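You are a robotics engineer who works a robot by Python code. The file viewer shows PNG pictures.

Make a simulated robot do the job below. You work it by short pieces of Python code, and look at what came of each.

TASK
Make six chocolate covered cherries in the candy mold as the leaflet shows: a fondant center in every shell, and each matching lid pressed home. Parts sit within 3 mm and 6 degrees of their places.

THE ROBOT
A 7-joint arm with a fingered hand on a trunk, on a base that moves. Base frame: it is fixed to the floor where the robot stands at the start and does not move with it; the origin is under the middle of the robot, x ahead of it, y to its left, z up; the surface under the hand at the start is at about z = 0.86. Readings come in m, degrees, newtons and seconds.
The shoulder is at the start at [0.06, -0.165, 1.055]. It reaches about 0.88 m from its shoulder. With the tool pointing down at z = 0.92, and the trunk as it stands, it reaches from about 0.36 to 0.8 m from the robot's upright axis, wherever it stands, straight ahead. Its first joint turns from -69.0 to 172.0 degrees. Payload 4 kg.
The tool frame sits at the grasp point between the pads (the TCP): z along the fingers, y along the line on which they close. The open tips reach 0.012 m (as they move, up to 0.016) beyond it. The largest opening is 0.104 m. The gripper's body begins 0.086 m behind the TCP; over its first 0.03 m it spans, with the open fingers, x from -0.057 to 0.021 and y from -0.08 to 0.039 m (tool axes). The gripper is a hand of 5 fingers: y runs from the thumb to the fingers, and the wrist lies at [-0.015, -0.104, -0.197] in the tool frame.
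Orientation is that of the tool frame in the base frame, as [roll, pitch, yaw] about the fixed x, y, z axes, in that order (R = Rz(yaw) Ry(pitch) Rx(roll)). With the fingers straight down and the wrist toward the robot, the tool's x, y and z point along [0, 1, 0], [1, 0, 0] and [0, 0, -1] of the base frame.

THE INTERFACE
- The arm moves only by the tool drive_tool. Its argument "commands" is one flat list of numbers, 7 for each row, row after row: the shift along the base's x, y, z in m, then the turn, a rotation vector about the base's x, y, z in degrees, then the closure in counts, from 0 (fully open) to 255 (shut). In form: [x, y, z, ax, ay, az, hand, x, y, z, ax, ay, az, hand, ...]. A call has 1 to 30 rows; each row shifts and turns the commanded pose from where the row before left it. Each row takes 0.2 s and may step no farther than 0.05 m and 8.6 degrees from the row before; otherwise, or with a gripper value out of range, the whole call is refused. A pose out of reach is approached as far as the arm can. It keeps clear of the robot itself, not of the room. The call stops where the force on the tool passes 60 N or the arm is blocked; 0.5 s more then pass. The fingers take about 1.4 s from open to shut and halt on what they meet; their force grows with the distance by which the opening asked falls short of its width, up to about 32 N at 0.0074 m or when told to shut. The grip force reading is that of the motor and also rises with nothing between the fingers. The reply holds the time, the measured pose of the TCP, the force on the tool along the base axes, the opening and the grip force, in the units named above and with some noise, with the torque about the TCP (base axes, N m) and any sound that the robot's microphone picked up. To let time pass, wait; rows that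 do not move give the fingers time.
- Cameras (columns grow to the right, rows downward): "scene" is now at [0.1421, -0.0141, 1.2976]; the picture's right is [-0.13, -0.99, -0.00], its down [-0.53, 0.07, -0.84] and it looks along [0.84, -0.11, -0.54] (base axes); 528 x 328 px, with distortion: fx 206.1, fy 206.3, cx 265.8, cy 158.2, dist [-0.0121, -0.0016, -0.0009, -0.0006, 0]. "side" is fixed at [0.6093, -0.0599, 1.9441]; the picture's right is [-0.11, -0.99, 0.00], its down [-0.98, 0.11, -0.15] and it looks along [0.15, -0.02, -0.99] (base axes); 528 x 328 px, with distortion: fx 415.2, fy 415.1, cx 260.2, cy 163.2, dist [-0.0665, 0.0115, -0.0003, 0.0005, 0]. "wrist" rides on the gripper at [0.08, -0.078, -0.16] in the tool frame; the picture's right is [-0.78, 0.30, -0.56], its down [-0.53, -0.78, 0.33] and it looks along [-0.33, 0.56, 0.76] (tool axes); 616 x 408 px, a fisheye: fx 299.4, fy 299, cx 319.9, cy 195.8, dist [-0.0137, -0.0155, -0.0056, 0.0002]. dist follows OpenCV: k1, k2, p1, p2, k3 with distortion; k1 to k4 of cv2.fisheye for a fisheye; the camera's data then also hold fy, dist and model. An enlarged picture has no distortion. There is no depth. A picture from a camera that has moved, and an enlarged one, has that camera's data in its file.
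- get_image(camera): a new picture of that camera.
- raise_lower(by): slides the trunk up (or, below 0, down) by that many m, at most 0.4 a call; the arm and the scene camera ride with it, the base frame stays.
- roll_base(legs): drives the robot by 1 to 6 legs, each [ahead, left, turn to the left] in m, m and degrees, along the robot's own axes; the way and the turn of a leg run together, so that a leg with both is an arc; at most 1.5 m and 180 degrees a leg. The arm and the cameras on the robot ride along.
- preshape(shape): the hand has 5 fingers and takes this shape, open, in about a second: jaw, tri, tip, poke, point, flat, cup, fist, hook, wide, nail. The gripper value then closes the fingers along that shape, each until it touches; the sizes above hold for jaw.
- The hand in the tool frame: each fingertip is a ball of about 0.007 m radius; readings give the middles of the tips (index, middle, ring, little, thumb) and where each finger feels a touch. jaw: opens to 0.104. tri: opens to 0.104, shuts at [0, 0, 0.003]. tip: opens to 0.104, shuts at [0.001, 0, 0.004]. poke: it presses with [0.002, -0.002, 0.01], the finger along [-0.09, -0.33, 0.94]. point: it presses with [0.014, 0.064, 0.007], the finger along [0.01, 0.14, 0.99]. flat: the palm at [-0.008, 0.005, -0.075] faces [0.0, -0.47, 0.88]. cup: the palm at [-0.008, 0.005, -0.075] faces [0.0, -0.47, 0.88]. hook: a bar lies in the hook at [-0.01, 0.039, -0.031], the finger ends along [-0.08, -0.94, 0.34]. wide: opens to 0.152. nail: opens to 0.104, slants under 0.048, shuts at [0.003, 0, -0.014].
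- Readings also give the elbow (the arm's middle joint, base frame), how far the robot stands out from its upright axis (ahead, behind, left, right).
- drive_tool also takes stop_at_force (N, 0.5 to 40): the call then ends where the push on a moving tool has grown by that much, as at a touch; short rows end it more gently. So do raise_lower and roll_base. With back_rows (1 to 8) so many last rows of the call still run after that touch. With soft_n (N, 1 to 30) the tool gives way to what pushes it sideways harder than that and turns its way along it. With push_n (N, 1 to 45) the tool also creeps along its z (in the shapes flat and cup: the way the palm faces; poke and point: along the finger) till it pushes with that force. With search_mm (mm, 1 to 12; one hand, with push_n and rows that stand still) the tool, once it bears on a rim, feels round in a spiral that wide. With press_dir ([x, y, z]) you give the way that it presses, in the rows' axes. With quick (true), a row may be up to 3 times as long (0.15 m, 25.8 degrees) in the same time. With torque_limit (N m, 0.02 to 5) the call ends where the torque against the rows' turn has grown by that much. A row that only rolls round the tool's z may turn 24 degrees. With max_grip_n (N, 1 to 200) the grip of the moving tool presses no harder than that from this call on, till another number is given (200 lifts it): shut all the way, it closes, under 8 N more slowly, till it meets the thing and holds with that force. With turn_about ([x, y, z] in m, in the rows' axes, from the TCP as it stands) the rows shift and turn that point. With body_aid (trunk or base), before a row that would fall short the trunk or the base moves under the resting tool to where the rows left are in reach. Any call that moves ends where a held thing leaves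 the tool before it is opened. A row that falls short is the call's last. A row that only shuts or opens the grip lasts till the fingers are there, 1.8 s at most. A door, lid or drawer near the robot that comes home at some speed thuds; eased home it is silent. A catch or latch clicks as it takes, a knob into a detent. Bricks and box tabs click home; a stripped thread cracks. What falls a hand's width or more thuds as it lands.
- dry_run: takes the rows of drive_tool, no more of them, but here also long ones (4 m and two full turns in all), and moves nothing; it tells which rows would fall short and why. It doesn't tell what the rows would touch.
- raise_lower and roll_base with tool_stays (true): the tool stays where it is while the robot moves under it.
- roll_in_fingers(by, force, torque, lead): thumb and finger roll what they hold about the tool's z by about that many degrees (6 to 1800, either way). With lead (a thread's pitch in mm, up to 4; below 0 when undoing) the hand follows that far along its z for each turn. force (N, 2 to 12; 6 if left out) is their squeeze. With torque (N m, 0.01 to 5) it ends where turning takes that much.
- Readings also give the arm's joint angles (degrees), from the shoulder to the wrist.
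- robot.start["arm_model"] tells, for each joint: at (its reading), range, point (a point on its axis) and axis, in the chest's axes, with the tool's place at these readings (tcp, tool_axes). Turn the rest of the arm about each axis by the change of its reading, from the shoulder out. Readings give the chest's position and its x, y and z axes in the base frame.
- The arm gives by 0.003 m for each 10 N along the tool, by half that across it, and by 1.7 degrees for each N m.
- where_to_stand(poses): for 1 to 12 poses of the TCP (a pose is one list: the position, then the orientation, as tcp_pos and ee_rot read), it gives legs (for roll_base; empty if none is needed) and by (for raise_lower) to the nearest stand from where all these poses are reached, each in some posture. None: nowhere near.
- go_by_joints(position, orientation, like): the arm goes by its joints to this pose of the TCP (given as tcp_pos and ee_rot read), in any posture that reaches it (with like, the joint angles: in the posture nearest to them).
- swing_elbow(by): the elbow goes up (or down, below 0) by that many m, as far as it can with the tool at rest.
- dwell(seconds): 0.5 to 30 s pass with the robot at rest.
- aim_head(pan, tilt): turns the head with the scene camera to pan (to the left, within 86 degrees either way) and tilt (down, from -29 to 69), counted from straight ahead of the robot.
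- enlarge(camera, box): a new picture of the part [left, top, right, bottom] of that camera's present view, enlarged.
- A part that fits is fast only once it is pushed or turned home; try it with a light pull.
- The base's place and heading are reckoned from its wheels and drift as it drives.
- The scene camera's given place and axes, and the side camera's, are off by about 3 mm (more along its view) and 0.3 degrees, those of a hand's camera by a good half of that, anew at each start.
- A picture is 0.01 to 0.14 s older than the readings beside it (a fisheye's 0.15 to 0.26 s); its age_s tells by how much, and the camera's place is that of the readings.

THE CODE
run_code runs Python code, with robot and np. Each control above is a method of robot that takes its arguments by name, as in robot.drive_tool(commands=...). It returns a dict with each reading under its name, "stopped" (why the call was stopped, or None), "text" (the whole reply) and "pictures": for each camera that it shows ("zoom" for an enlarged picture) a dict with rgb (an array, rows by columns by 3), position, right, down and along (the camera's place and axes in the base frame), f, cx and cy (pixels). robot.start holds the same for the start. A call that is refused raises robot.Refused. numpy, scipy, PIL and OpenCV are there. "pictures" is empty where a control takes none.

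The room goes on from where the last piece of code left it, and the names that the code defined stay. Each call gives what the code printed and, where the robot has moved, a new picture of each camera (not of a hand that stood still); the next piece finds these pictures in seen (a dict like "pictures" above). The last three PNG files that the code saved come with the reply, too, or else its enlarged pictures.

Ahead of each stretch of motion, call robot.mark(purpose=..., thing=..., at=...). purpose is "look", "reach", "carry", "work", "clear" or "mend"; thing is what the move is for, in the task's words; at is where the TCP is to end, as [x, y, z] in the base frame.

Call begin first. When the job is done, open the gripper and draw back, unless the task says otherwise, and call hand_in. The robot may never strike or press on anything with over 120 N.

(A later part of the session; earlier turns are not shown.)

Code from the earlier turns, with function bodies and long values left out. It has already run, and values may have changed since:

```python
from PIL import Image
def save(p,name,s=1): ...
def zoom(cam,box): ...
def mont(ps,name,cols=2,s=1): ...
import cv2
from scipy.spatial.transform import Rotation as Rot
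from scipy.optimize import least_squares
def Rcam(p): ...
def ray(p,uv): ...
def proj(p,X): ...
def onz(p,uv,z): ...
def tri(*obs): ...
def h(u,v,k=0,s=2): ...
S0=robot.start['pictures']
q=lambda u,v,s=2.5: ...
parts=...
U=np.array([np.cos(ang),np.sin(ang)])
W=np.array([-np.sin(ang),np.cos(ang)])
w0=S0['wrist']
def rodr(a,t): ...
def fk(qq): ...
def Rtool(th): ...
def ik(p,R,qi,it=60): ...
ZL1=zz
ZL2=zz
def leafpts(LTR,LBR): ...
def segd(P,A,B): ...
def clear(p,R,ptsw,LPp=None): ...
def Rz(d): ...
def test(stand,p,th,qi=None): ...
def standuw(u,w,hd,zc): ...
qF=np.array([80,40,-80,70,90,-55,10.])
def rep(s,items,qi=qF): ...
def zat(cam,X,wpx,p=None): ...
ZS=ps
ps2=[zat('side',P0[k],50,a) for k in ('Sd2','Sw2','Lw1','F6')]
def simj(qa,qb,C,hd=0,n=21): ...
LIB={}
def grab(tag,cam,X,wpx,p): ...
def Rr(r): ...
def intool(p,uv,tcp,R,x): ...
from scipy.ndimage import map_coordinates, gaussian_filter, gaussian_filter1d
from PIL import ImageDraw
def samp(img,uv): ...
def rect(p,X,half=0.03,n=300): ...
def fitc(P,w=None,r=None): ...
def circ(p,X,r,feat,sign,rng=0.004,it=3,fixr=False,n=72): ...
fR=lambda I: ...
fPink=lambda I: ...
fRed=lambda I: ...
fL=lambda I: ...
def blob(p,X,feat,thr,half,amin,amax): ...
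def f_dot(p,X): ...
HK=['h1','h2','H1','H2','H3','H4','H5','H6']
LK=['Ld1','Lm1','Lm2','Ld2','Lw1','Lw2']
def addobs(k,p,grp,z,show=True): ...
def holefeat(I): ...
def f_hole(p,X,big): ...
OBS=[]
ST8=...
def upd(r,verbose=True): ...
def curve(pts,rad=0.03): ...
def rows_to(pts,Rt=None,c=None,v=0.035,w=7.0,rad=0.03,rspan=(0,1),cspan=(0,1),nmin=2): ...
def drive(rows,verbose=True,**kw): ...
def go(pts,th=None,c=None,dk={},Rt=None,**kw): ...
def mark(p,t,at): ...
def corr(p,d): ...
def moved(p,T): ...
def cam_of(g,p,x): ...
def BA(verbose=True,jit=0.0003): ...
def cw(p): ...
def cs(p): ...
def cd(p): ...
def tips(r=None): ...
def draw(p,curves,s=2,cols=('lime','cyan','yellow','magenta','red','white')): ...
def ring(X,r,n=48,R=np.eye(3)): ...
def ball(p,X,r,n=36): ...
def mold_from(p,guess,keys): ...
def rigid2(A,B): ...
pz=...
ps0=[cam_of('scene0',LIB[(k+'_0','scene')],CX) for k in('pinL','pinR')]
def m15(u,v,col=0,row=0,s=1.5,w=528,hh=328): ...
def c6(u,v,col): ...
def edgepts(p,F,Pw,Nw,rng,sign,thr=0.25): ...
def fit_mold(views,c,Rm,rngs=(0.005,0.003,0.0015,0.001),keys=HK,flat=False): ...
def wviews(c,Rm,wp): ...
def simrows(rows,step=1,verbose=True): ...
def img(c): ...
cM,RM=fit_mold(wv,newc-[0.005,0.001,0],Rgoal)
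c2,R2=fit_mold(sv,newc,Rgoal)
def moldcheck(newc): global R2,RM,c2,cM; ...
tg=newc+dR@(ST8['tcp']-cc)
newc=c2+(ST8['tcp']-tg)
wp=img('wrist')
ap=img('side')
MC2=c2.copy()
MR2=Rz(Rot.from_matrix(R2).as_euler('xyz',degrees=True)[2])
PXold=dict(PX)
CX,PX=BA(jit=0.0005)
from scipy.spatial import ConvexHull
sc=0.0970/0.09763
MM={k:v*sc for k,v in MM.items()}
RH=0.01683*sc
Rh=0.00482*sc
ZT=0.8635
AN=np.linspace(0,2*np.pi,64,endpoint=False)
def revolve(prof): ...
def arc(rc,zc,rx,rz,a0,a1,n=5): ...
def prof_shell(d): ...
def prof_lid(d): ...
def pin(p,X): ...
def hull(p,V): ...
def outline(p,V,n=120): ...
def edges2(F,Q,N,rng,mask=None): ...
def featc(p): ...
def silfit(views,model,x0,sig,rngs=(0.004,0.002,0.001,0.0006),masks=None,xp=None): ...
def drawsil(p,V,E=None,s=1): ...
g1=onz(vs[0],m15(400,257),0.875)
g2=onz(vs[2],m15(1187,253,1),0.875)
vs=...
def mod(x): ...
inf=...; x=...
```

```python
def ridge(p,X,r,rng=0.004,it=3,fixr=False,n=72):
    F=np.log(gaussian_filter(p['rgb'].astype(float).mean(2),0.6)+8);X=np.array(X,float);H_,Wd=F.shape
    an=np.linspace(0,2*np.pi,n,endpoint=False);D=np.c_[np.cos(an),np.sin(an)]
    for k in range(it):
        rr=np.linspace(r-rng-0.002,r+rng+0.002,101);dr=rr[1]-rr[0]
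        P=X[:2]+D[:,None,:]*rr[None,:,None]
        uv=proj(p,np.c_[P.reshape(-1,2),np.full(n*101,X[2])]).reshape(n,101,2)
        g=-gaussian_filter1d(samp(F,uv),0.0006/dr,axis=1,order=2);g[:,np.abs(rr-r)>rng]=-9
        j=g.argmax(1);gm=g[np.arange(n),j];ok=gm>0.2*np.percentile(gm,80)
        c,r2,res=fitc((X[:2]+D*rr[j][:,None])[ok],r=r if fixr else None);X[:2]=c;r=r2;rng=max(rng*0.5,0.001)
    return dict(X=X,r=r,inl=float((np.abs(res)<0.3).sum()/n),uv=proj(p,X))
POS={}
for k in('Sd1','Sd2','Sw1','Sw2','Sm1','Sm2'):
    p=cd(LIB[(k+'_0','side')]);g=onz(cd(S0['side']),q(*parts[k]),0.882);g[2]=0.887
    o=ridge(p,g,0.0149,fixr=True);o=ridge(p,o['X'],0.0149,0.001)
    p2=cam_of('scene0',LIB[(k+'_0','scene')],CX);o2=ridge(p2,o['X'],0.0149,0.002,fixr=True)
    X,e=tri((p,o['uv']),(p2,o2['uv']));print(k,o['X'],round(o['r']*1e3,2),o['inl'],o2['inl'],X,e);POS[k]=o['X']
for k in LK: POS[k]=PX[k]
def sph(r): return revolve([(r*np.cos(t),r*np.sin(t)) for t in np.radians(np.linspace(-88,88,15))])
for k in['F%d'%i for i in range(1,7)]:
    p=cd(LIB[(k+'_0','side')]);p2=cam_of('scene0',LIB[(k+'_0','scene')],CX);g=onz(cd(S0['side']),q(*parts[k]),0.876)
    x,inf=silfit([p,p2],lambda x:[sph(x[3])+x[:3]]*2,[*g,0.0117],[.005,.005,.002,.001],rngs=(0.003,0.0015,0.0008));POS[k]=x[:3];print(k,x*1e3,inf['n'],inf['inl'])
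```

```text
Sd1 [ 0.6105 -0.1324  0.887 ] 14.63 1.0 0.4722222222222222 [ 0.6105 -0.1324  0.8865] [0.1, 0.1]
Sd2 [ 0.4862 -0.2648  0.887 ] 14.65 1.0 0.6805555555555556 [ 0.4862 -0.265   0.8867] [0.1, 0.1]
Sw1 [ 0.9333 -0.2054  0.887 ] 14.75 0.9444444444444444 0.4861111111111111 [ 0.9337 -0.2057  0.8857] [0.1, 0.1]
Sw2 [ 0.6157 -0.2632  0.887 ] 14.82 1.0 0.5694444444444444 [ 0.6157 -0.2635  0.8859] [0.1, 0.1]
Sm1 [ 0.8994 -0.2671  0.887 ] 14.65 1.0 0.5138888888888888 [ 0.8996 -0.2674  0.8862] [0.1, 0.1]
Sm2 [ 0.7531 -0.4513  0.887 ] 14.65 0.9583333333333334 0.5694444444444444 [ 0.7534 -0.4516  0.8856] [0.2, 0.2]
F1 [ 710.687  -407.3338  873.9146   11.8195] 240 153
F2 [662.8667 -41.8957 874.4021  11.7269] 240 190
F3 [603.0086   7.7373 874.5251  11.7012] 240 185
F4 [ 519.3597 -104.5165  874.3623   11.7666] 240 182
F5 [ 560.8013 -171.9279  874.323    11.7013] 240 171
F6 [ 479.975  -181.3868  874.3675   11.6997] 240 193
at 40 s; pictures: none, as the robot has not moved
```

```python
sd0=cd(S0['side'])
def linepts(A,B,st=0.003): n=int(np.linalg.norm(B-A)/st)+2;return np.linspace(A,B,n)
FIX=[]
for e0,e1 in(((893,435),(978,472)),((827,577),(914,619))):
    A,B=onz(sd0,q(*e0),0.876),onz(sd0,q(*e1),0.876);print(A,B);d=(B-A)/np.linalg.norm(B-A);n=np.array([-d[1],d[0],0])
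    for s_ in(-1,1):
        for dz in(0,0.006): FIX.append(linepts(A,B)+n*0.004*s_-[0,0,dz])
TC=[onz(sd0,q(*uv),0.872) for uv in((749,220),(1053,357),(874,761),(559,604))];print(TC)
for i in range(4): FIX.append(linepts(TC[i],TC[(i+1)%4]))
FIX=np.vstack(FIX)
DS=np.array([0.0159,0.023,0.0159,0.001]);DL=np.array([0.0189,0.0175,0.007,0.0025])
VS=revolve(prof_shell(DS));VL=revolve(prof_lid(DL));VF=sph(0.0117)
def cloud(k): 
    return (VF+POS[k]) if k[0]=='F' else (VS if k[0]=='S' else VL)+np.r_[POS[k][:2],ZT]
def fingers(g):
    y=g/2+0.0065;yt=-(g/2+0.0085)
    return [((.0087,y,.004),(.0087,y+.003,-.012),.0078),((.0087,y+.003,-.012),(.0087,y+.004,-.036),.009),((-.0087,y,.004),(-.0087,y+.011,-.008),.0078),((-.0087,y+.011,-.008),(-.0087,y+.02,-.031),.009),
      ((0,yt,.003),(0,yt-.018,-.013),.009),((0,yt-.018,-.013),(0,yt-.035,-.045),.011)]
def fclear(p,th,g,P):
    R=Rtool(th);return min(segd(P,p+R@np.array(A),p+R@np.array(B))-r_ for A,B,r_ in fingers(g))
ZG={'S':ZT+0.0175+0.004,'F':ZT+0.0105+0.004,'L':ZT+0.008+0.004};GO={'S':0.044,'F':0.034,'L':0.049}
order=['Sd1','Sw2','Sm1','Sm2','Sd2','Sw1','F2','F3','F5','F4','F6','F1','Ld2','Lw2','Lm2','Lm1','Ld1','Lw1']
stand=(0.2427,0.2264,5.77,1.0537)
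for i,k in enumerate(order):
    P=np.vstack([FIX]+[cloud(j) for j in order[i+1:]]);p=np.r_[POS[k][:2],ZG[k[0]]];s=''
    for th in range(-30,106,15):
        qq,e,pw,c=test(stand,p,th,qF);q2,e2,_,c2_=test(stand,p+[0,0,0.06],th,qF)
        ok=max(e,e2)<1e-3 and min(qq[3],q2[3])>22 and max(qq[3],q2[3])<141 and min(min(c.values()),min(c2_.values()))>0.025
        s+=' %4d:%3d%s'%(th,1000*fclear(p,th,GO[k[0]],P),' ' if ok else 'x')
    print(k,s)
```

```text
[ 0.7234 -0.3225  0.876 ] [ 0.675 -0.405  0.876]
[ 0.5869 -0.234   0.876 ] [ 0.5346 -0.3163  0.876 ]
[array([ 0.9725, -0.2041,  0.872 ]), array([ 0.7869, -0.5064,  0.872 ]), array([ 0.4   , -0.2571,  0.872 ]), array([0.5909, 0.0398, 0.872 ])]
Sd1   -30: 16x  -15: 24     0: 22    15: 13    30:  6    45:  6    60: 12    75: 21    90: 22   105: 19 
Sw2   -30:  0   -15:  0     0:  2    15:  6    30: 13    45:  9    60: 10    75: 14    90:  9   105:  3x
Sm1   -30:  1   -15:  1     0:  1    15:  1    30:  4    45:  9x   60:  9x   75:  6x   90:  7x  105:  3x
Sm2   -30:  8   -15: 12     0:  6    15:  2x   30:  1x   45:  1x   60:  1x   75:  1x   90:  1x  105:  3x
Sd2   -30: 20   -15: 20     0: 16    15: 10    30:  7    45:  5    60:  4    75:  5    90:  8   105: 12 
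Sw1   -30:  2   -15:  1     0:  1    15:  2    30:  1    45:  1x   60:  2x   75:  1x   90:  1x  105:  1x
F2   -30: 12   -15:  7     0:  2    15:  0    30: -2    45: -2    60: -1    75: -2    90: -2   105:  0 
F3   -30: -5x  -15: -4x    0: -5x   15: -4x   30: -3x   45: -5    60: -4    75: -5    90: -3   105: -4 
F5   -30: 19x  -15: 18     0: 11    15:  5    30: -1    45: -6    60: -7    75: -4    90:  0   105:  7 
F4   -30:  0x  -15: -1x    0: -4x   15: -5x   30: -2    45:  0    60:  0    75: -4    90: -4   105: -1 
F6   -30: -5x  -15: -5x    0: -3x   15:  0    30:  5    45: 12    60:  8    75:  3    90: -1   105: -4 
F1   -30: -7   -15: -7     0: -5    15:  0    30:  6    45:  4x   60:  4x   75:  5x   90:  0x  105: -2x
Ld2   -30: -8   -15: -8     0: -6    15: -1    30:  1    45: -1    60: -1    75:  0    90: -4   105: -6x
Lw2   -30: -4x  -15: -3x    0:  0x   15:  4x   30: 11    45: 21    60: 20    75: 13    90:  6   105:  2 
Lm2   -30: 13   -15: 13     0: 15    15: 19    30: 28    45: 35    60: 34    75: 36    90: 28x  105: 19x
Lm1   -30: 18   -15: 18     0: 20    15: 25    30: 26    45: 22x   60: 23x   75: 29x   90: 32x  105: 23x
Ld1   -30: -4   -15: -5     0: -4    15: -1    30:  4x   45: 11x   60: 19x   75: 15x   90:  7x  105:  0x
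Lw1   -30:  2   -15:  2     0:  6    15: 15    30: 25    45: 33    60: 39    75: 27    90: 16   105:  7
at 40 s; pictures: none, as the robot has not moved
```

```python
LTR=tri((cd(ZL1),h(515,195)),(cam_of('scene0',ZL2,CX),h(553,70)),(cam_of('wrist0',w0,CX),h(673,63)))[0]
LBR=tri((cd(ZL1),h(426,599)),(cam_of('scene0',ZL2,CX),h(438,616)),(cam_of('wrist0',w0,CX),h(333,331)))[0];LP=leafpts(LTR,LBR);print(LTR,LBR)
def cnt(g): return round(255*(1-g/0.104))
def uw(u,w,z): return np.r_[U*u+W*w,z]
def up(z): return np.r_[ST8['tcp'][:2],z]
c_save=ST8['c'];ST8['c']=62
k='Sd1';p=np.r_[POS[k][:2],ZG['S']]
rows=rows_to([up(0.945),uw(0.76,0.33,0.95),[*p[:2],0.945],p+[0,0,0.025]],Rtool(60),cnt(0.044),v=0.042,rad=0.05,rspan=(0.08,0.85),cspan=(0.3,0.8));ST8['c']=c_save
print(len(rows),simrows(rows,2))
```

```text
[0.7375 0.0443 1.1242] [0.6151 0.1276 0.8653]
0 [ 0.977 -0.004  0.901] [ 83.  44. -69.  72.  52. -79.  45.] [ 0.59 -0.13  1.03] {'up': 0.16, 'fore': 0.047, 'wr': 0.067, 'hand': 0.077, 'cam': 0.095, '-err': -0.0}
2 [ 0.955 -0.025  0.944] [ 86.  49. -66.  76.  58. -81.  37.] [ 0.58 -0.15  1.04] {'up': 0.187, 'fore': 0.052, 'wr': 0.066, 'hand': 0.076, 'cam': 0.073, '-err': -0.0}
4 [ 0.905 -0.074  0.947] [ 82.  62. -62.  84.  70. -76.  20.] [ 0.52 -0.2   1.04] {'up': 0.24, 'fore': 0.099, 'wr': 0.089, 'hand': 0.099, 'cam': 0.052, '-err': -0.0}
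6 [ 0.854 -0.122  0.949] [ 79.  73. -59.  87.  85. -74.  -2.] [ 0.46 -0.24  1.04] {'up': 0.271, 'fore': 0.16, 'wr': 0.15, 'hand': 0.156, 'cam': 0.082, '-err': -0.0}
8 [ 0.794 -0.154  0.949] [ 76.  83. -57.  89. 101. -74. -22.] [ 0.41 -0.26  1.05] {'up': 0.287, 'fore': 0.215, 'wr': 0.205, 'hand': 0.188, 'cam': 0.155, '-err': -0.0}
10 [ 0.724 -0.149  0.948] [ 73.  93. -57.  97. 114. -75. -36.] [ 0.35 -0.27  1.06] {'up': 0.291, 'fore': 0.237, 'wr': 0.227, 'hand': 0.176, 'cam': 0.211, '-err': -0.0}
12 [ 0.655 -0.139  0.946] [ 73. 102. -60. 105. 125. -78. -50.] [ 0.3  -0.27  1.08] {'up': 0.291, 'fore': 0.256, 'wr': 0.246, 'hand': 0.169, 'cam': 0.266, '-err': -0.0}
14 [ 0.61  -0.132  0.919] [ 73. 111. -66. 113. 128. -72. -54.] [ 0.25 -0.26  1.09] {'up': 0.291, 'fore': 0.271, 'wr': 0.261, 'hand': 0.179, 'cam': 0.288, '-err': -0.0}
15 [ 0.61  -0.132  0.91 ] [ 72. 112. -68. 114. 128. -70. -55.] [ 0.25 -0.26  1.09] {'up': 0.291, 'fore': 0.271, 'wr': 0.261, 'hand': 0.181, 'cam': 0.288, '-err': -0.0}
16 ({'up': 0.158, 'fore': 0.039, 'wr': 0.065, 'hand': 0.075, 'cam': 0.052, '-err': -0.0}, array([ 72., 112., -68., 114., 128., -70., -55.]))
at 40 s; pictures: none, as the robot has not moved
```

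```python
mark('clear','candy mold',up(0.93))
r=drive([[0,0,0,0,0,0,62]])
mark('reach','dark shell',p)
rows=rows_to([up(0.945),uw(0.785,0.33,0.95),[*p[:2],0.945],p+[0,0,0.025]],Rtool(60),cnt(0.044),v=0.042,rad=0.05,rspan=(0.08,0.85),cspan=(0.3,0.8))
r=drive(rows);print(r['fingertips'])
wp=img('wrist');ap=img('side');bp=img('scene')
z=cw(zat('wrist',p,130,wp));o=ridge(z,np.r_[p[:2],0.8865],0.0147,0.003,fixr=True);print(o,POS[k])
sv=[cd(zat('side',MC2+[-0.004,0.001,0]+MR2@np.array([d,0,0]),80,ap)) for d in(-0.055,0.055)]
SV_M=sv
Image.fromarray(draw(z,[ring(o['X'],0.0147),ring(np.r_[p[:2],0.8865],0.0147)],1.5)).save('a.png')
```

```text
t 41.4 tcp [0.9759, -0.0065, 0.892] rot [179.9, 2.2, 74.6] F [-0.6, -1.9, 0.2] gap 0.0769 gf 0.1 q [82.1, 44.7, -68.7, 72.3, 51.5, -78.3, 45.5] el [0.5927, -0.1249, 1.025] STOP: None
   > mean force: [0.01, 0.23, 0.22]
   > joints allow a turn about the tool's z of: [80.0, -80.0]
t 45.7 tcp [0.6111, -0.1301, 0.9104] rot [-179.8, 0.0, 149.9] F [1.0, 0.9, 0.0] gap 0.044 gf 0.0 q [71.2, 111.1, -66.4, 113.7, 127.6, -69.9, -54.7] el [0.2505, -0.2596, 1.0933] STOP: None
   > joints allow a turn about the tool's z of: [220.0, -70.0]
[[0.0092, 0.0292, 0.0041], [-0.0088, 0.0287, 0.0043], [-0.0246, -0.007, -0.0548], [-0.0366, -0.0081, -0.0601], [0.0001, -0.0296, 0.0022]]
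{'X': array([ 0.6111, -0.1328,  0.8865]), 'r': 0.0147, 'inl': 0.8055555555555556, 'uv': array([338.5103, 295.8539])} [ 0.6105 -0.1324  0.887 ]
at 46 s; pictures: scene, wrist, side, a.png
```

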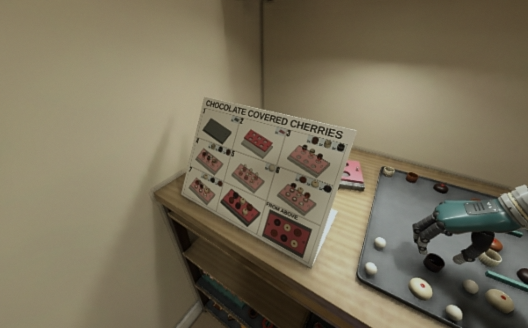

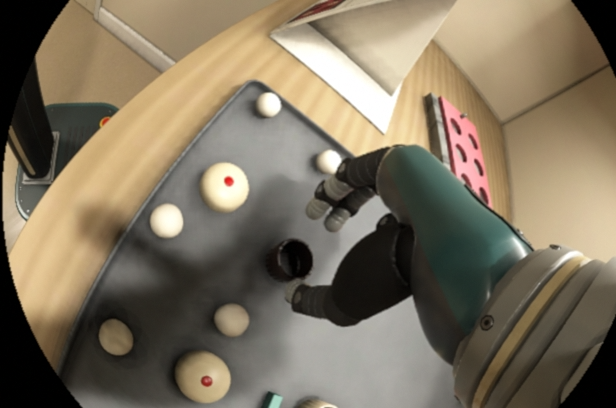

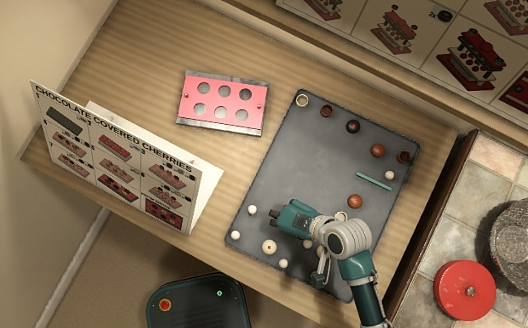

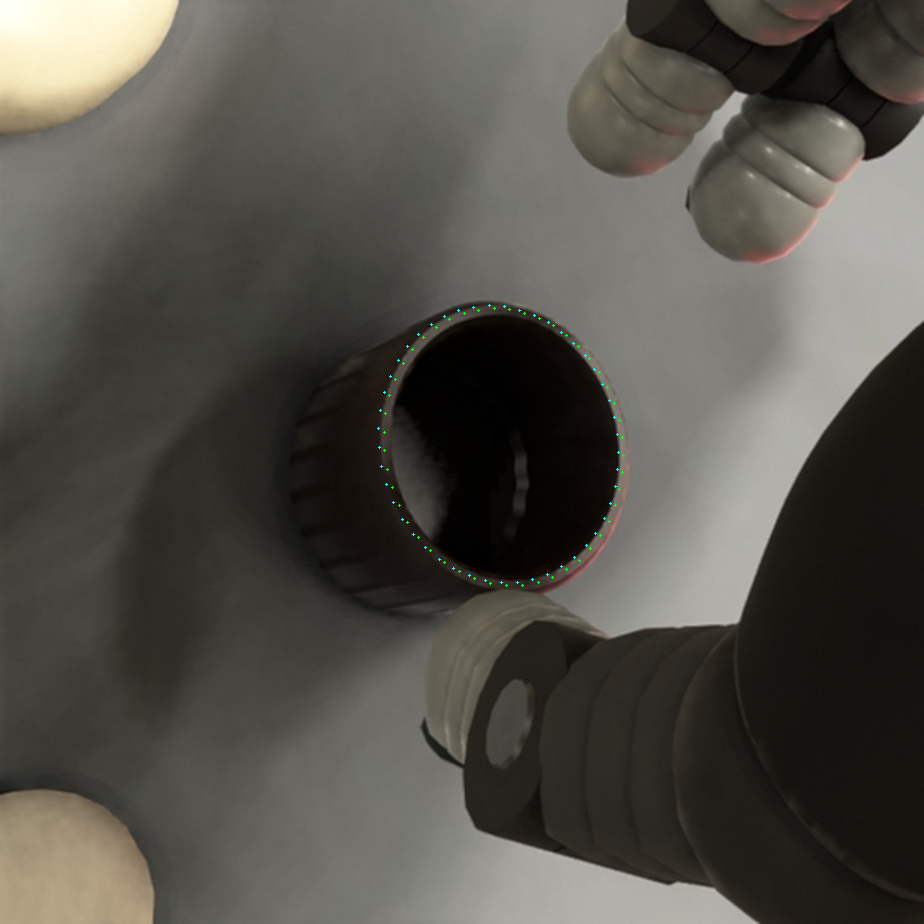

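```python
def fit_mold(views,c,Rm,rngs=(0.004,0.002,0.001),keys=HK,flat=False,verbose=True):
    Fs=[gaussian_filter(fPink(p['rgb'].astype(float)),0.7) for p in views];an=np.linspace(0,2*np.pi,40,endpoint=False);D=np.c_[np.cos(an),np.sin(an),0*an]
    for rng in rngs:
        dat=[]
        for p,F in zip(views,Fs):
            for k in keys:
                r_=RH if k[0]=='H' else Rh
                E,ok=edgepts(p,F,c+(MM[k]+D*r_)@Rm.T,D@Rm.T,min(rng,r_*0.8),1)
                for X in E[ok]: dat.append(np.r_[p['position'],X-p['position'],MM[k],r_])
        dat=np.array(dat);mk=np.array([1,1,0,0,0,1]) if flat else np.ones(6)
        def f(x):
            x=x*mk;R2=Rot.from_rotvec(x[3:]).as_matrix()@Rm;o=(dat[:,:3]-c-x[:3])@R2;d=dat[:,3:6]@R2
            Y=o-d*(o[:,2]/d[:,2])[:,None];return (np.linalg.norm(Y-dat[:,6:9],axis=1)-dat[:,9])*1e3
        s=least_squares(f,np.zeros(6),loss='cauchy',f_scale=max(0.15,rng*150),x_scale=[1e-3]*3+[1e-2]*3);res=f(s.x);x=s.x*mk
        c=c+x[:3];Rm=Rot.from_rotvec(x[3:]).as_matrix()@Rm
    if verbose: print('mold',c,Rot.from_matrix(Rm).as_euler('xyz',degrees=True),'inl',(np.abs(res)<0.3).sum(),len(res))
    return c,Rm
BK=['H1','H2','H3','H4','H5','H6']
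MC,MR=fit_mold(SV_M,np.r_[MC2[:2]+[-0.004,0.001],0.8893],MR2,keys=BK,flat=True)
HP={k:MC+MR@MM[k] for k in BK};print(HP)
g=np.r_[o['X'][:2],ZG['S']]
r=go([g],th=60,v=0.012)
r=drive([[0,0,0,0,0,0,255]]*3,max_grip_n=6);print(r['fingertips'])
wp=img('wrist');bp=img('scene')
z=cw(zat('wrist',g,130,wp));o=ridge(z,np.r_[g[:2],0.8865],0.0147,0.003,fixr=True);print(o,(o['X']-ST8['tcp'])@ST8['R'])
Image.fromarray(drawsil(z,VS+np.r_[o['X'][:2],ZT],None,1.5)).save('a.png');save(zat('scene',g,60,bp),'b.png',1.5)
```

```text
mold [0.9518 0.004  0.8893] [   0.        0.     -105.6632] inl 299 356
{'H1': array([ 0.9645, -0.0577,  0.8893]), 'H2': array([ 0.9088, -0.0421,  0.8893]), 'H3': array([ 0.9796, -0.0038,  0.8893]), 'H4': array([0.9239, 0.0119, 0.8893]), 'H5': array([0.9948, 0.0501, 0.8893]), 'H6': array([0.939 , 0.0658, 0.8893])}
t 46.8 tcp [0.6119, -0.1337, 0.8862] rot [180.0, 0.3, 150.1] F [0.5, 0.0, 1.3] gap 0.0441 gf 0.1 q [70.3, 111.4, -70.7, 113.9, 127.1, -65.6, -58.0] el [0.251, -0.2613, 1.0925] STOP: None
   > joints allow a turn about the tool's z of: [140.0, -80.0]
t 48.5 tcp [0.612, -0.1335, 0.8864] rot [180.0, 0.3, 150.1] F [-0.6, 0.5, 0.0] gap 0.0227 gf 4.7 q [70.3, 111.4, -70.6, 113.9, 127.2, -65.6, -58.0] el [0.251, -0.2613, 1.0925] STOP: None
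   > mean force: [0.02, -0.01, 0.32]
   > touch: [[0.0058, 0.015, 0.0042], [-0.006, 0.0125, 0.0039], -, -, [0.0004, -0.0164, 0.0024]]
   > joints allow a turn about the tool's z of: [140.0, -80.0]
[[0.0093, 0.0206, 0.0042], [-0.0093, 0.0191, 0.0039], [-0.0244, -0.0069, -0.0613], [-0.0358, -0.0075, -0.0652], [0.001, -0.0216, 0.0036]]
{'X': array([ 0.6106, -0.1315,  0.8865]), 'r': 0.0147, 'inl': 0.625, 'uv': array([324.589 , 289.5551])} [ 0.0022  0.001  -0.0001]
at 49 s; pictures: scene, wrist, side, a.png, b.png
```

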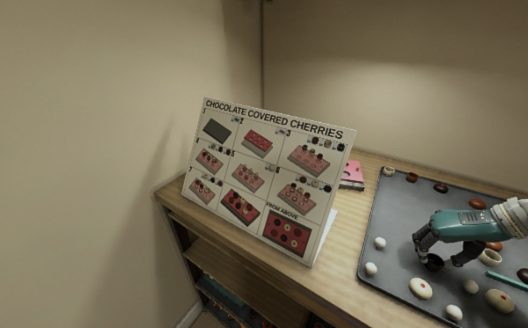

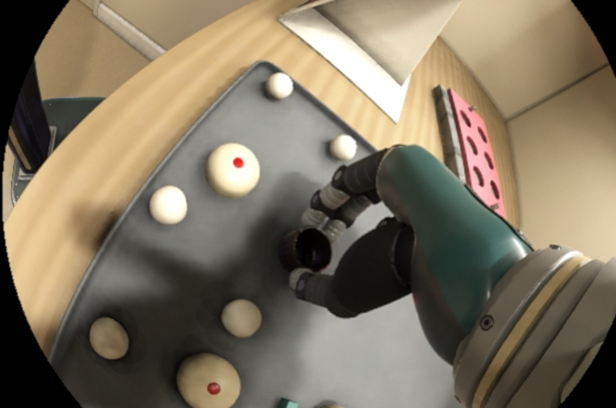

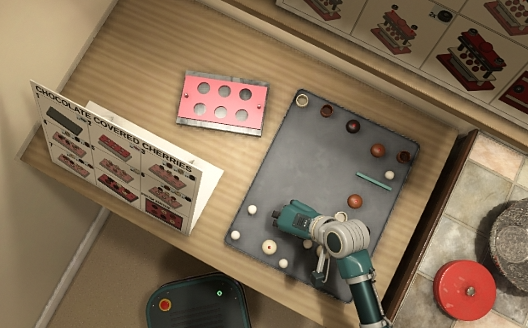

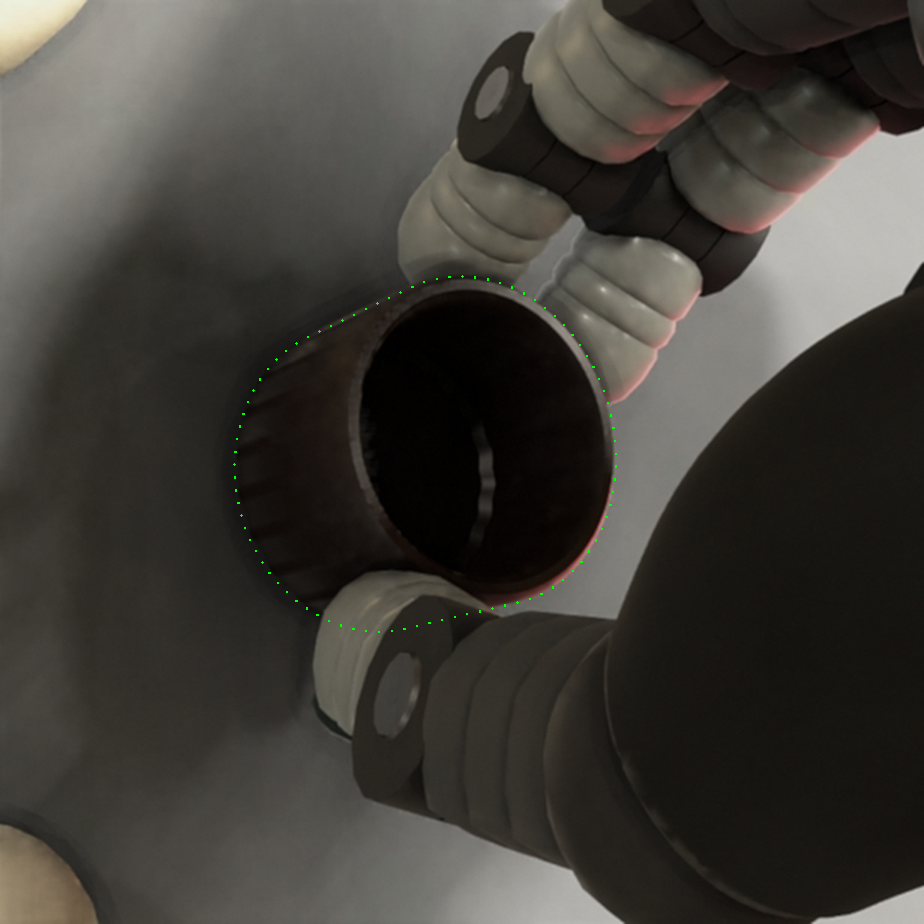

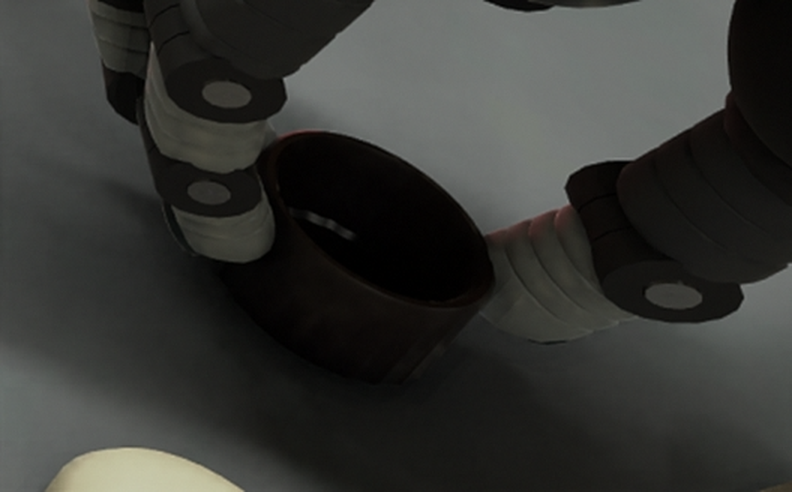

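```python
def carry_rows(tg,th,zt=0.948,v=0.042,c=None):
    p0=ST8['tcp'];pts=[up(zt)]
    if p0[:2]@U<0.76: pts.append(uw(0.785,0.33,zt))
    pts+=[[*tg[:2],zt],tg]
    return rows_to(pts,Rtool(th),c,v=v,rad=0.05,rspan=(0.08,0.85))
inh=np.array([0.0022,0.001,0.0229]);th=55
tg=HP['H5']+[0,0,0.004]-Rtool(th)@inh
rows=carry_rows(tg,th);print(len(rows),simrows(rows,verbose=False))
mark('carry','dark shell',tg-[0,0,0.012])
r=drive(rows);print(r['fingertips'])
wp=img('wrist');ap=img('side')
Bg=ST8['tcp']+ST8['R']@inh
zs=cw(zat('wrist',Bg+[0,0,0.008],130,wp));zsd=cd(zat('side',Bg+[0,0,0.008],50,ap))
Image.fromarray(drawsil(zs,VS+Bg,None,1.5)).save('a.png');Image.fromarray(drawsil(zsd,VS+Bg,None,2)).save('b.png')
```

```text
16 ({'up': 0.078, 'fore': 0.054, 'wr': 0.162, 'hand': 0.171, 'cam': 0.095, '-err': -0.0}, array([ 87.,  30., -59.,  33.,  91., -79., -49.]))
t 53.0 tcp [0.9968, 0.0487, 0.914] rot [179.9, -0.3, 145.1] F [-0.5, -0.5, -0.5] gap 0.0242 gf 6.4 q [87.0, 31.3, -60.5, 35.2, 92.8, -78.7, -48.5] el [0.6324, -0.0553, 1.046] STOP: None
   > touch: [[0.0056, 0.0157, 0.0038], [-0.0061, 0.0135, 0.0037], -, -, [0.0001, -0.0155, 0.0028]]
   > joints allow a turn about the tool's z of: [140.0, -10.0]
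[[0.0093, 0.0206, 0.0042], [-0.0076, 0.0178, 0.0041], [-0.0246, -0.0039, -0.0657], [-0.0373, -0.0068, -0.0703], [0.0002, -0.0209, 0.0025]]
at 53 s; pictures: scene, wrist, side, a.png, b.png
```

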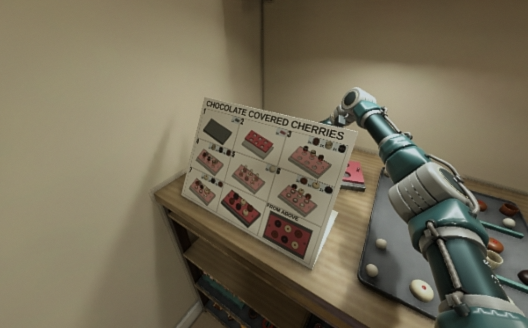

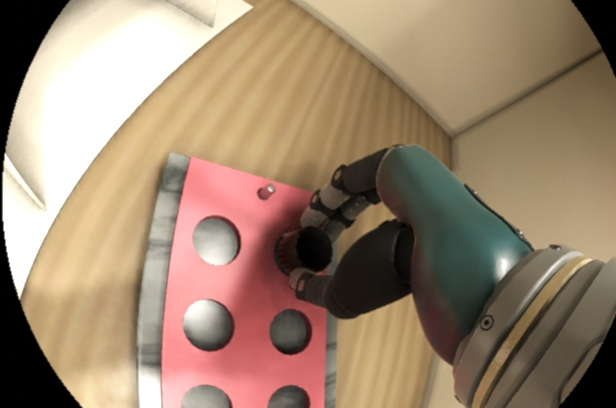

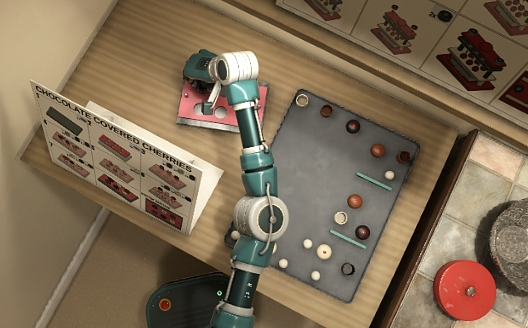

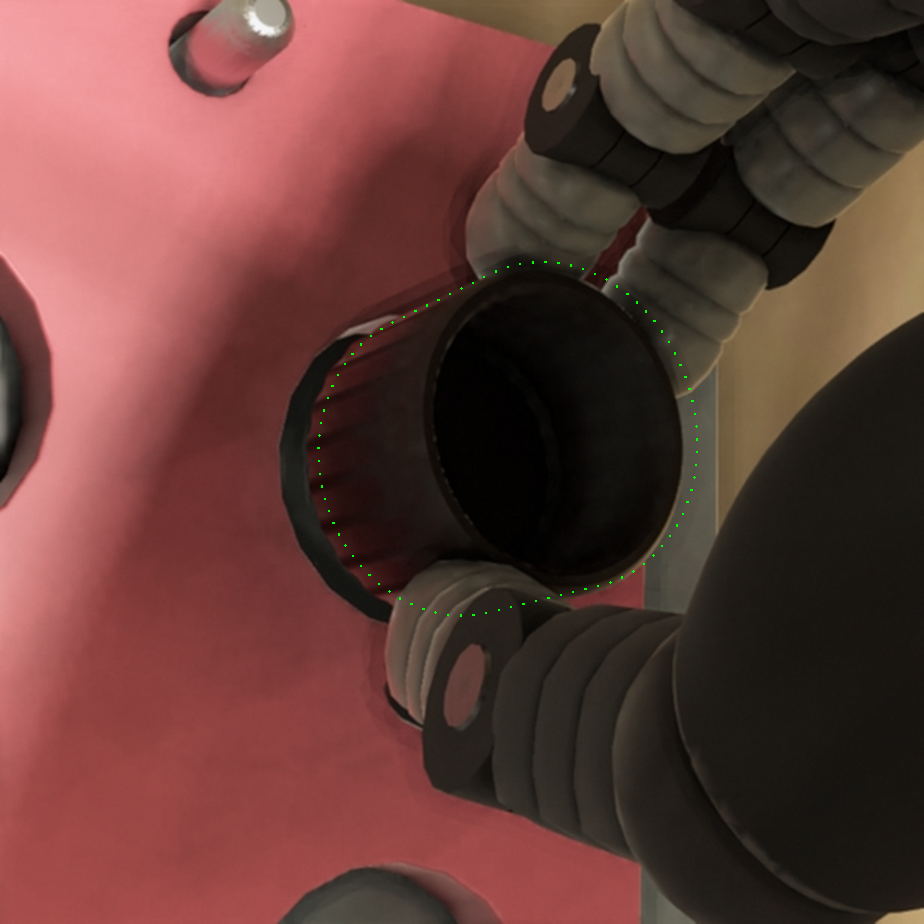

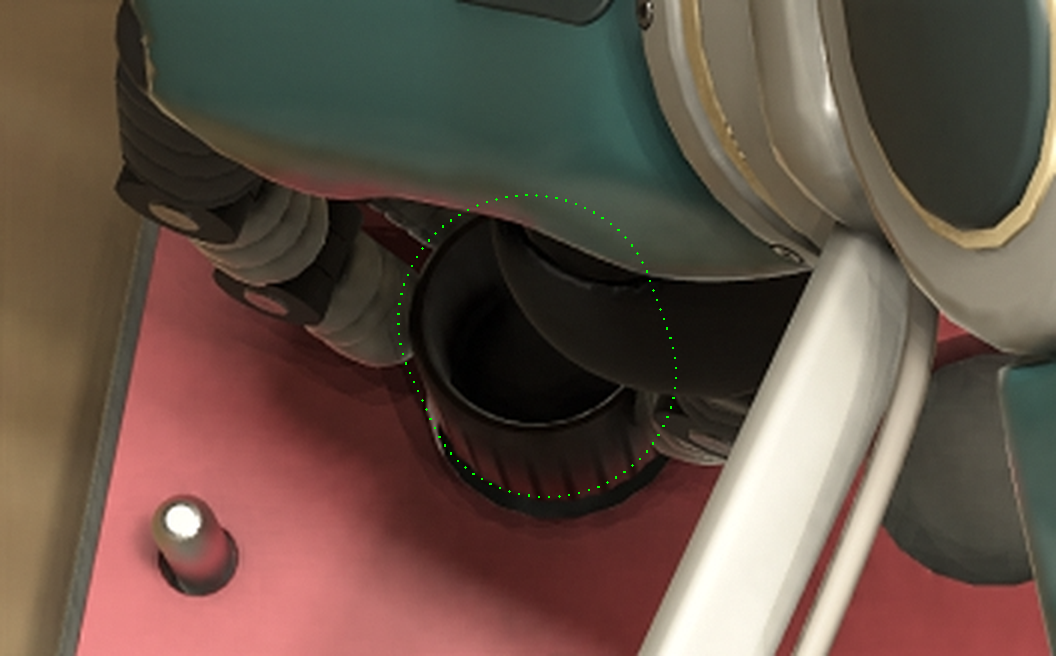

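```python
def xform(p,Rw,tw):
    o=dict(p);o['position']=Rw@p['position']+tw
    for k in('right','down','along'): o[k]=Rw@p[k]
    return o
def thumbmask(p,r=None,Rw=np.eye(3),tw=np.zeros(3),grow=0.0025):
    r=r or ST8['r'];t=np.array(r['fingertips'][4])+[0,-0.002,0];T_=np.array(r['tcp_pos']);R=Rr(r);H_,Wd=p['rgb'].shape[:2];m=np.zeros((H_,Wd),np.uint8)
    S1=sph(1.0)[::3]
    for A,B,ra,rb in((t,t+[0,-0.019,-0.016],0.008,0.011),(t+[0,-0.019,-0.016],t+[0,-0.028,-0.06],0.012,0.016)):
        V=np.r_[S1*(ra+grow)+A,S1*(rb+grow)+B]@R.T+T_;cv2.fillConvexPoly(m,hull(p,V@Rw.T+tw)[0].astype(np.int32),1)
    return m
def posed(V,x): return V@Rot.from_rotvec([x[3],x[4],0]).as_matrix().T+x[:3]
def relcam(wp,keys):
    vs=[]
    for k in keys:
        u,v=proj(cw(wp),HP[k])
        if 30<u<590 and 20<v<400: vs.append(cw(zat('wrist',HP[k],95,wp)))
    c_,R_=fit_mold(vs,MC,MR,keys=keys);Rw=MR@R_.T;tw=MC-Rw@c_
    print('cam shift at tcp',(Rw@ST8['tcp']+tw-ST8['tcp'])*1e3)
    return Rw,tw
def incam(p,X): return (X-p['position'])@Rcam(p)
def outcam(p,c): return p['position']+Rcam(p)@c
Bc=incam(z,np.r_[o['X'][:2],ZT]);Ac=Rcam(z).T@np.array([0,0,1.])
def fit_held(V,Bc,Ac,wp,Rw=np.eye(3),tw=np.zeros(3),sigz=0.0005,sigt=0.02,dz=0.011,rngs=(0.002,0.0012,0.0007,0.0005)):
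    pc=cw(wp);zs=xform(cw(zat('wrist',outcam(pc,Bc+Ac*dz),120,wp)),Rw,tw);B=outcam(zs,Bc);A=Rcam(zs)@Ac
    mk=thumbmask(zs,None,Rw,tw)
    x,inf=silfit([zs],lambda x:[posed(V,x)],[*B,-A[1],A[0]],[.003,.003,sigz,sigt,sigt],rngs=rngs,masks=[mk])
    print('held',x[:3],'tilt',np.degrees(x[3:]),'moved',(x[:3]-B)*1e3,inf['n'],inf['inl'])
    return x,zs,inf
Rw,tw=relcam(wp,['H6','H4','H3','H2','H1'])
x,zs,inf=fit_held(VS,Bc,Ac,wp,Rw,tw)
print('offset from hole',(x[:3]-HP['H5'])*1e3)
zz=dict(zs);zz['rgb']=(255*(zs['rgb']/255.)**0.6).astype(np.uint8)
Image.fromarray(drawsil(zz,[posed(VS,x),ring(HP['H5'],RH)],inf['E'][0],1.7)).save('a.png')
Image.fromarray(drawsil(zsd,[posed(VS,x),ring(HP['H5'],RH)],None,2)).save('b.png')
```

```text
mold [0.9511 0.0048 0.8881] [   0.0299   -0.1821 -105.5734] inl 103 120
cam shift at tcp [ 0.7541 -0.9632  1.325 ]
held [0.9948 0.0499 0.8916] tilt [ 0.9695 -0.0034] moved [-0.0596  0.2415 -0.3512] 99 68
offset from hole [ 0.0658 -0.2581  2.2823]
at 53 s; pictures: a.png, b.png
```

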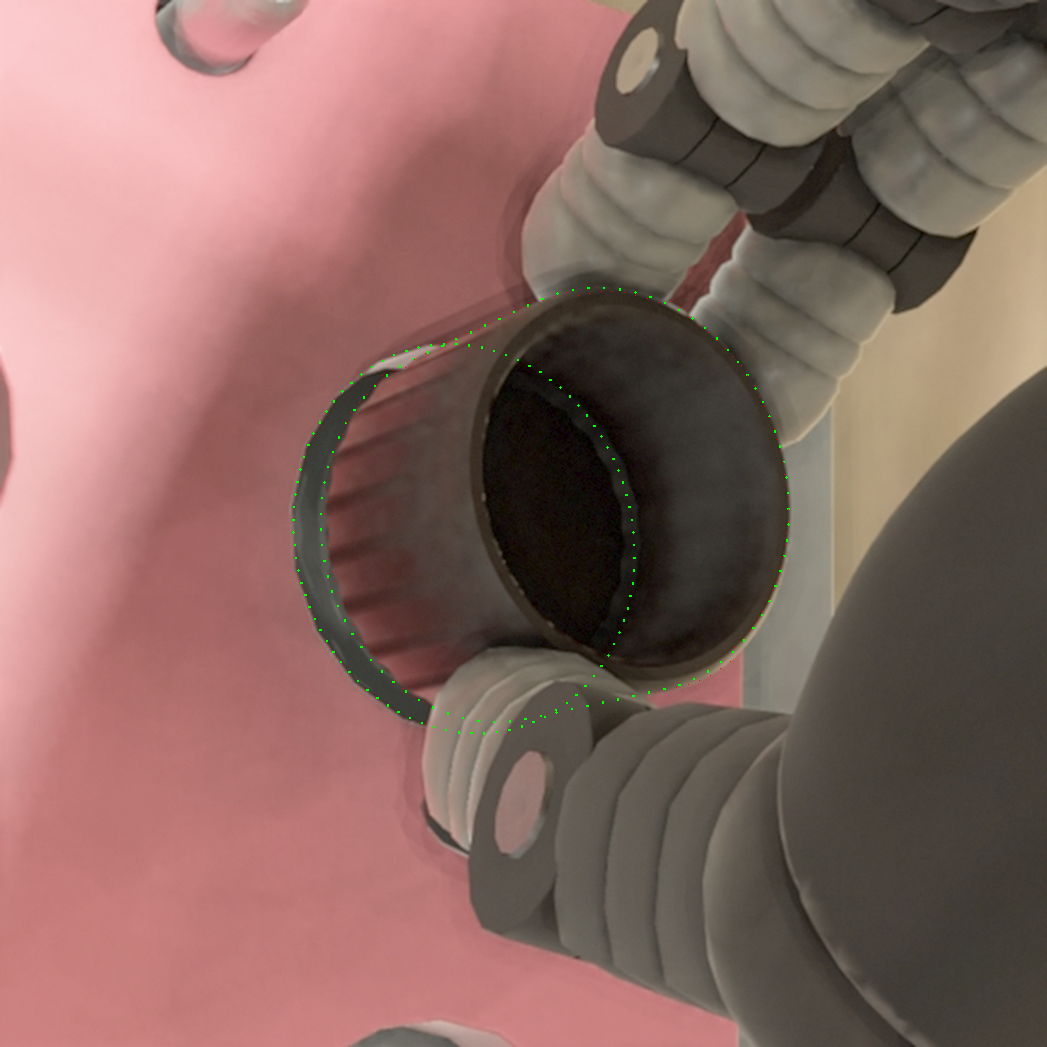

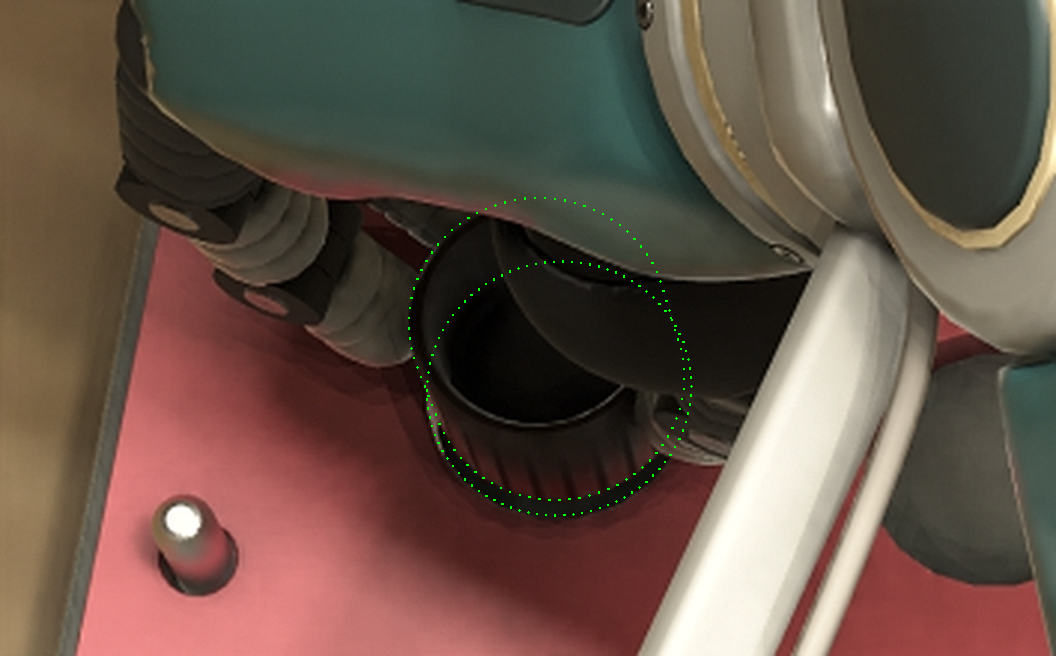

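```python
z0=ST8['tcp'][2]
r=drive([[0,0.0002,-0.002,0,0,0,255]]+[[0,0,-0.003,0,0,0,255]]*4,stop_at_force=3.0);print(z0-ST8['tcp'][2])
wp=img('wrist');Rw,tw=relcam(wp,['H6','H4','H3'])
x,zs,inf=fit_held(VS,Bc,Ac,wp,Rw,tw);print('offset from hole',(x[:3]-HP['H5'])*1e3)
def gam(p,g=0.6): o=dict(p);o['rgb']=(255*(p['rgb']/255.)**g).astype(np.uint8);return o
Image.fromarray(drawsil(gam(zs),[posed(VS,x),ring(HP['H5'],RH)],inf['E'][0],1.5)).save('a.png')
```

```text
t 54.3 tcp [0.996, 0.0475, 0.9034] rot [179.9, -0.3, 145.1] F [0.1, 0.5, 0.8] gap 0.0253 gf 5.8 q [85.6, 31.7, -60.1, 36.0, 92.7, -77.8, -48.7] el [0.6294, -0.0635, 1.041] STOP: None
   > touch: [[0.0069, 0.0156, 0.0039], [-0.0073, 0.0129, 0.0027], -, -, [0.0016, -0.0167, 0.0038]]
   > joints allow a turn about the tool's z of: [140.0, -10.0]
0.010600000000000054
mold [0.9503 0.0044 0.8886] [  -0.0012    0.1276 -105.4978] inl 105 120
cam shift at tcp [ 1.6207 -0.4153  0.6071]
held [0.9945 0.0493 0.8812] tilt [-0.1944  0.5969] moved [-0.1011 -0.1069  0.0518] 83 63
offset from hole [-0.2454 -0.8562 -8.1413]
at 54 s; pictures: scene, wrist, side, a.png
```

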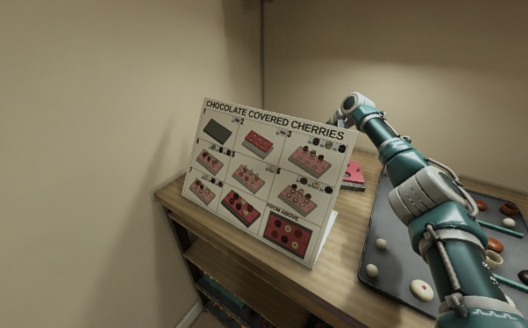

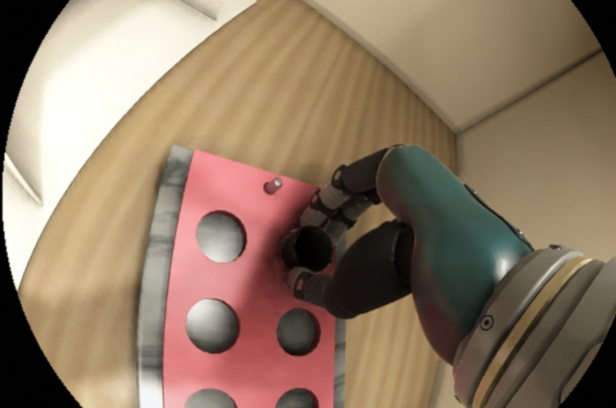

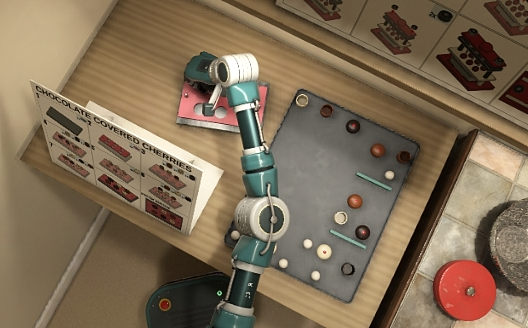

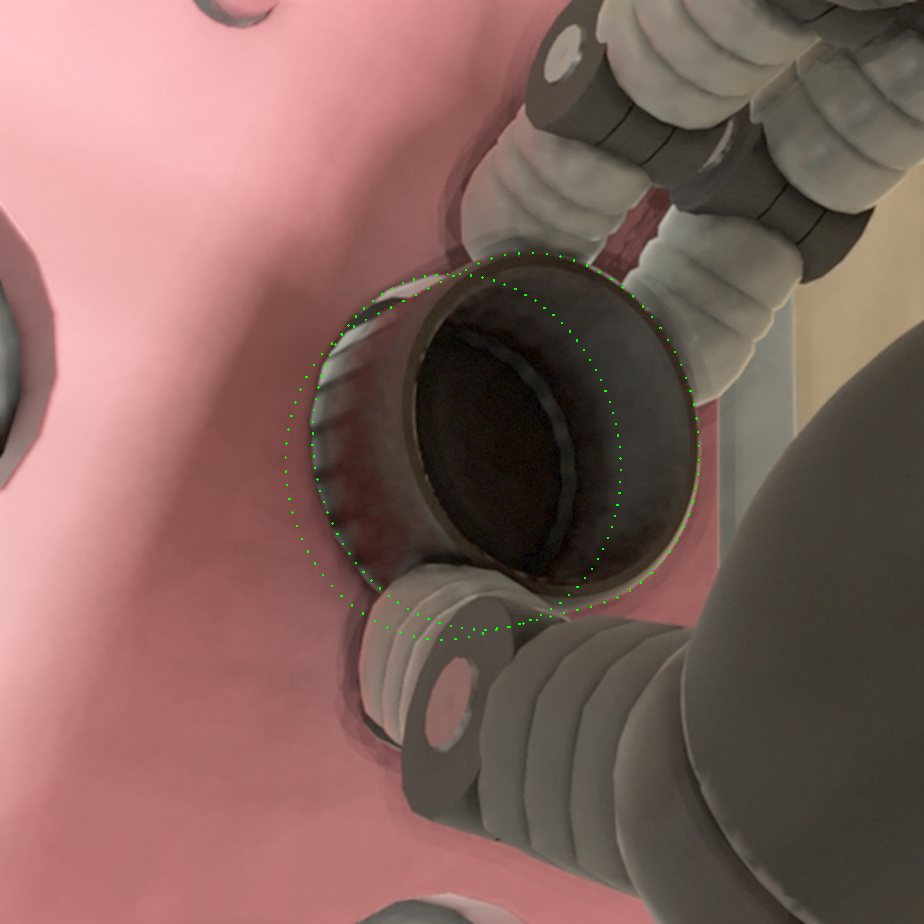

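```python
NAME={'Sd':'dark shell','Sw':'white shell','Sm':'milk shell','Ld':'dark lid','Lw':'white lid','Lm':'milk lid'}
def nm(k): return NAME.get(k[:2],'fondant center')
def chk(rows):
    w_,qq=simrows(rows,verbose=False);print('rows',len(rows),w_,qq)
    assert min(v for k_,v in w_.items() if k_!='-err')>0.02 and w_['-err']>-0.002,'path'
def reach_rows(p,th,c,zt=0.945,above=0.025):
    pts=[up(zt)]
    if p[:2]@U<0.76: pts.append(uw(0.785,0.33,zt+0.003))
    pts+=[[*p[:2],zt],p+[0,0,above]]
    return rows_to(pts,Rtool(th),c,v=0.045,rad=0.05,rspan=(0.08,0.85),cspan=(0.3,0.8))
def release(thing,c):
    mark('clear',thing,up(0.94));return drive([[0,0,0,0,0,0,c]],verbose=False)
ZG['S']=0.8848
HELD={}
def pick_shell(k,th):
    p=np.r_[POS[k][:2],ZG['S']];rows=reach_rows(p,th,cnt(0.044));chk(rows);mark('reach',nm(k),p);drive(rows)
    wp=img('wrist');z=cw(zat('wrist',p,130,wp));o=ridge(z,np.r_[p[:2],0.8865],0.0147,0.003,fixr=True);d=o['X'][:2]-p[:2];print('seen',d*1e3,o['inl'])
    g=p.copy()
    if o['inl']>0.5 and np.linalg.norm(d)<0.004: g[:2]+=d
    g=g-Rtool(th)@np.array([0.001,0.0005,0])
    go([g],th=th,v=0.013)
    r=drive([[0,0,0,0,0,0,255]]*3,max_grip_n=6)
    wp=img('wrist');z=cw(zat('wrist',g,130,wp));B=np.r_[(ST8['tcp']+ST8['R']@np.array([0.0015,0.001,0]))[:2],ZT]
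    o=ridge(z,np.r_[B[:2],0.8865],0.0147,0.003,fixr=True);B[:2]=o['X'][:2]
    HELD.update(k=k,Bc=incam(z,B),Ac=Rcam(z).T@np.array([0,0,1.]),inh=(B-ST8['tcp'])@ST8['R']);print('in hand',HELD['inh']*1e3,o['inl'])
    Image.fromarray(drawsil(gam(z),VS+B,None,1.2)).save('a.png')
release('dark shell',cnt(0.043))
pick_shell('Sw2',32)
```

```text
rows 15 {'up': 0.086, 'fore': 0.063, 'wr': 0.159, 'hand': 0.168, 'cam': 0.092, '-err': -0.0} [ 70. 117. -71.  99. 126. -64. -49.]
t 56.6 tcp [0.9948, 0.0479, 0.9026] rot [179.9, -0.3, 145.1] F [-0.3, 0.7, 0.2] gap 0.0428 gf 0.1 q [85.7, 31.5, -59.7, 35.8, 92.3, -78.0, -48.7] el [0.6304, -0.0629, 1.0385] STOP: stopped in row 2: the held thing left the tool; the commanded pose is now the measured one
   > joints allow a turn about the tool's z of: [140.0, -10.0]
   > stopped in row 2: the held thing left the tool; the commanded pose is now the measured one
seen [-2.786   0.9086] 0.3611111111111111
t 63.5 tcp [0.6175, -0.2657, 0.8864] rot [-179.7, 0.0, 122.2] F [0.5, 0.6, -0.4] gap 0.0443 gf 0.0 q [64.1, 117.1, -71.4, 99.1, 129.0, -58.3, -52.9] el [0.2269, -0.2477, 1.1172] STOP: None
   > joints allow a turn about the tool's z of: [50.0, -80.0]
t 66.2 tcp [0.6175, -0.2657, 0.8864] rot [-179.7, 0.1, 122.2] F [0.4, -0.1, -0.1] gap 0.0 gf 5.9 q [64.1, 117.1, -71.4, 99.1, 129.0, -58.3, -52.9] el [0.2269, -0.2477, 1.1172] STOP: None
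   > mean force: [0.1, 0.0, 0.06]
   > joints allow a turn about the tool's z of: [50.0, -80.0]
in hand [ 0.7422  0.3675 22.8971] 0.2361111111111111
at 66 s; pictures: scene, wrist, side, a.png
```

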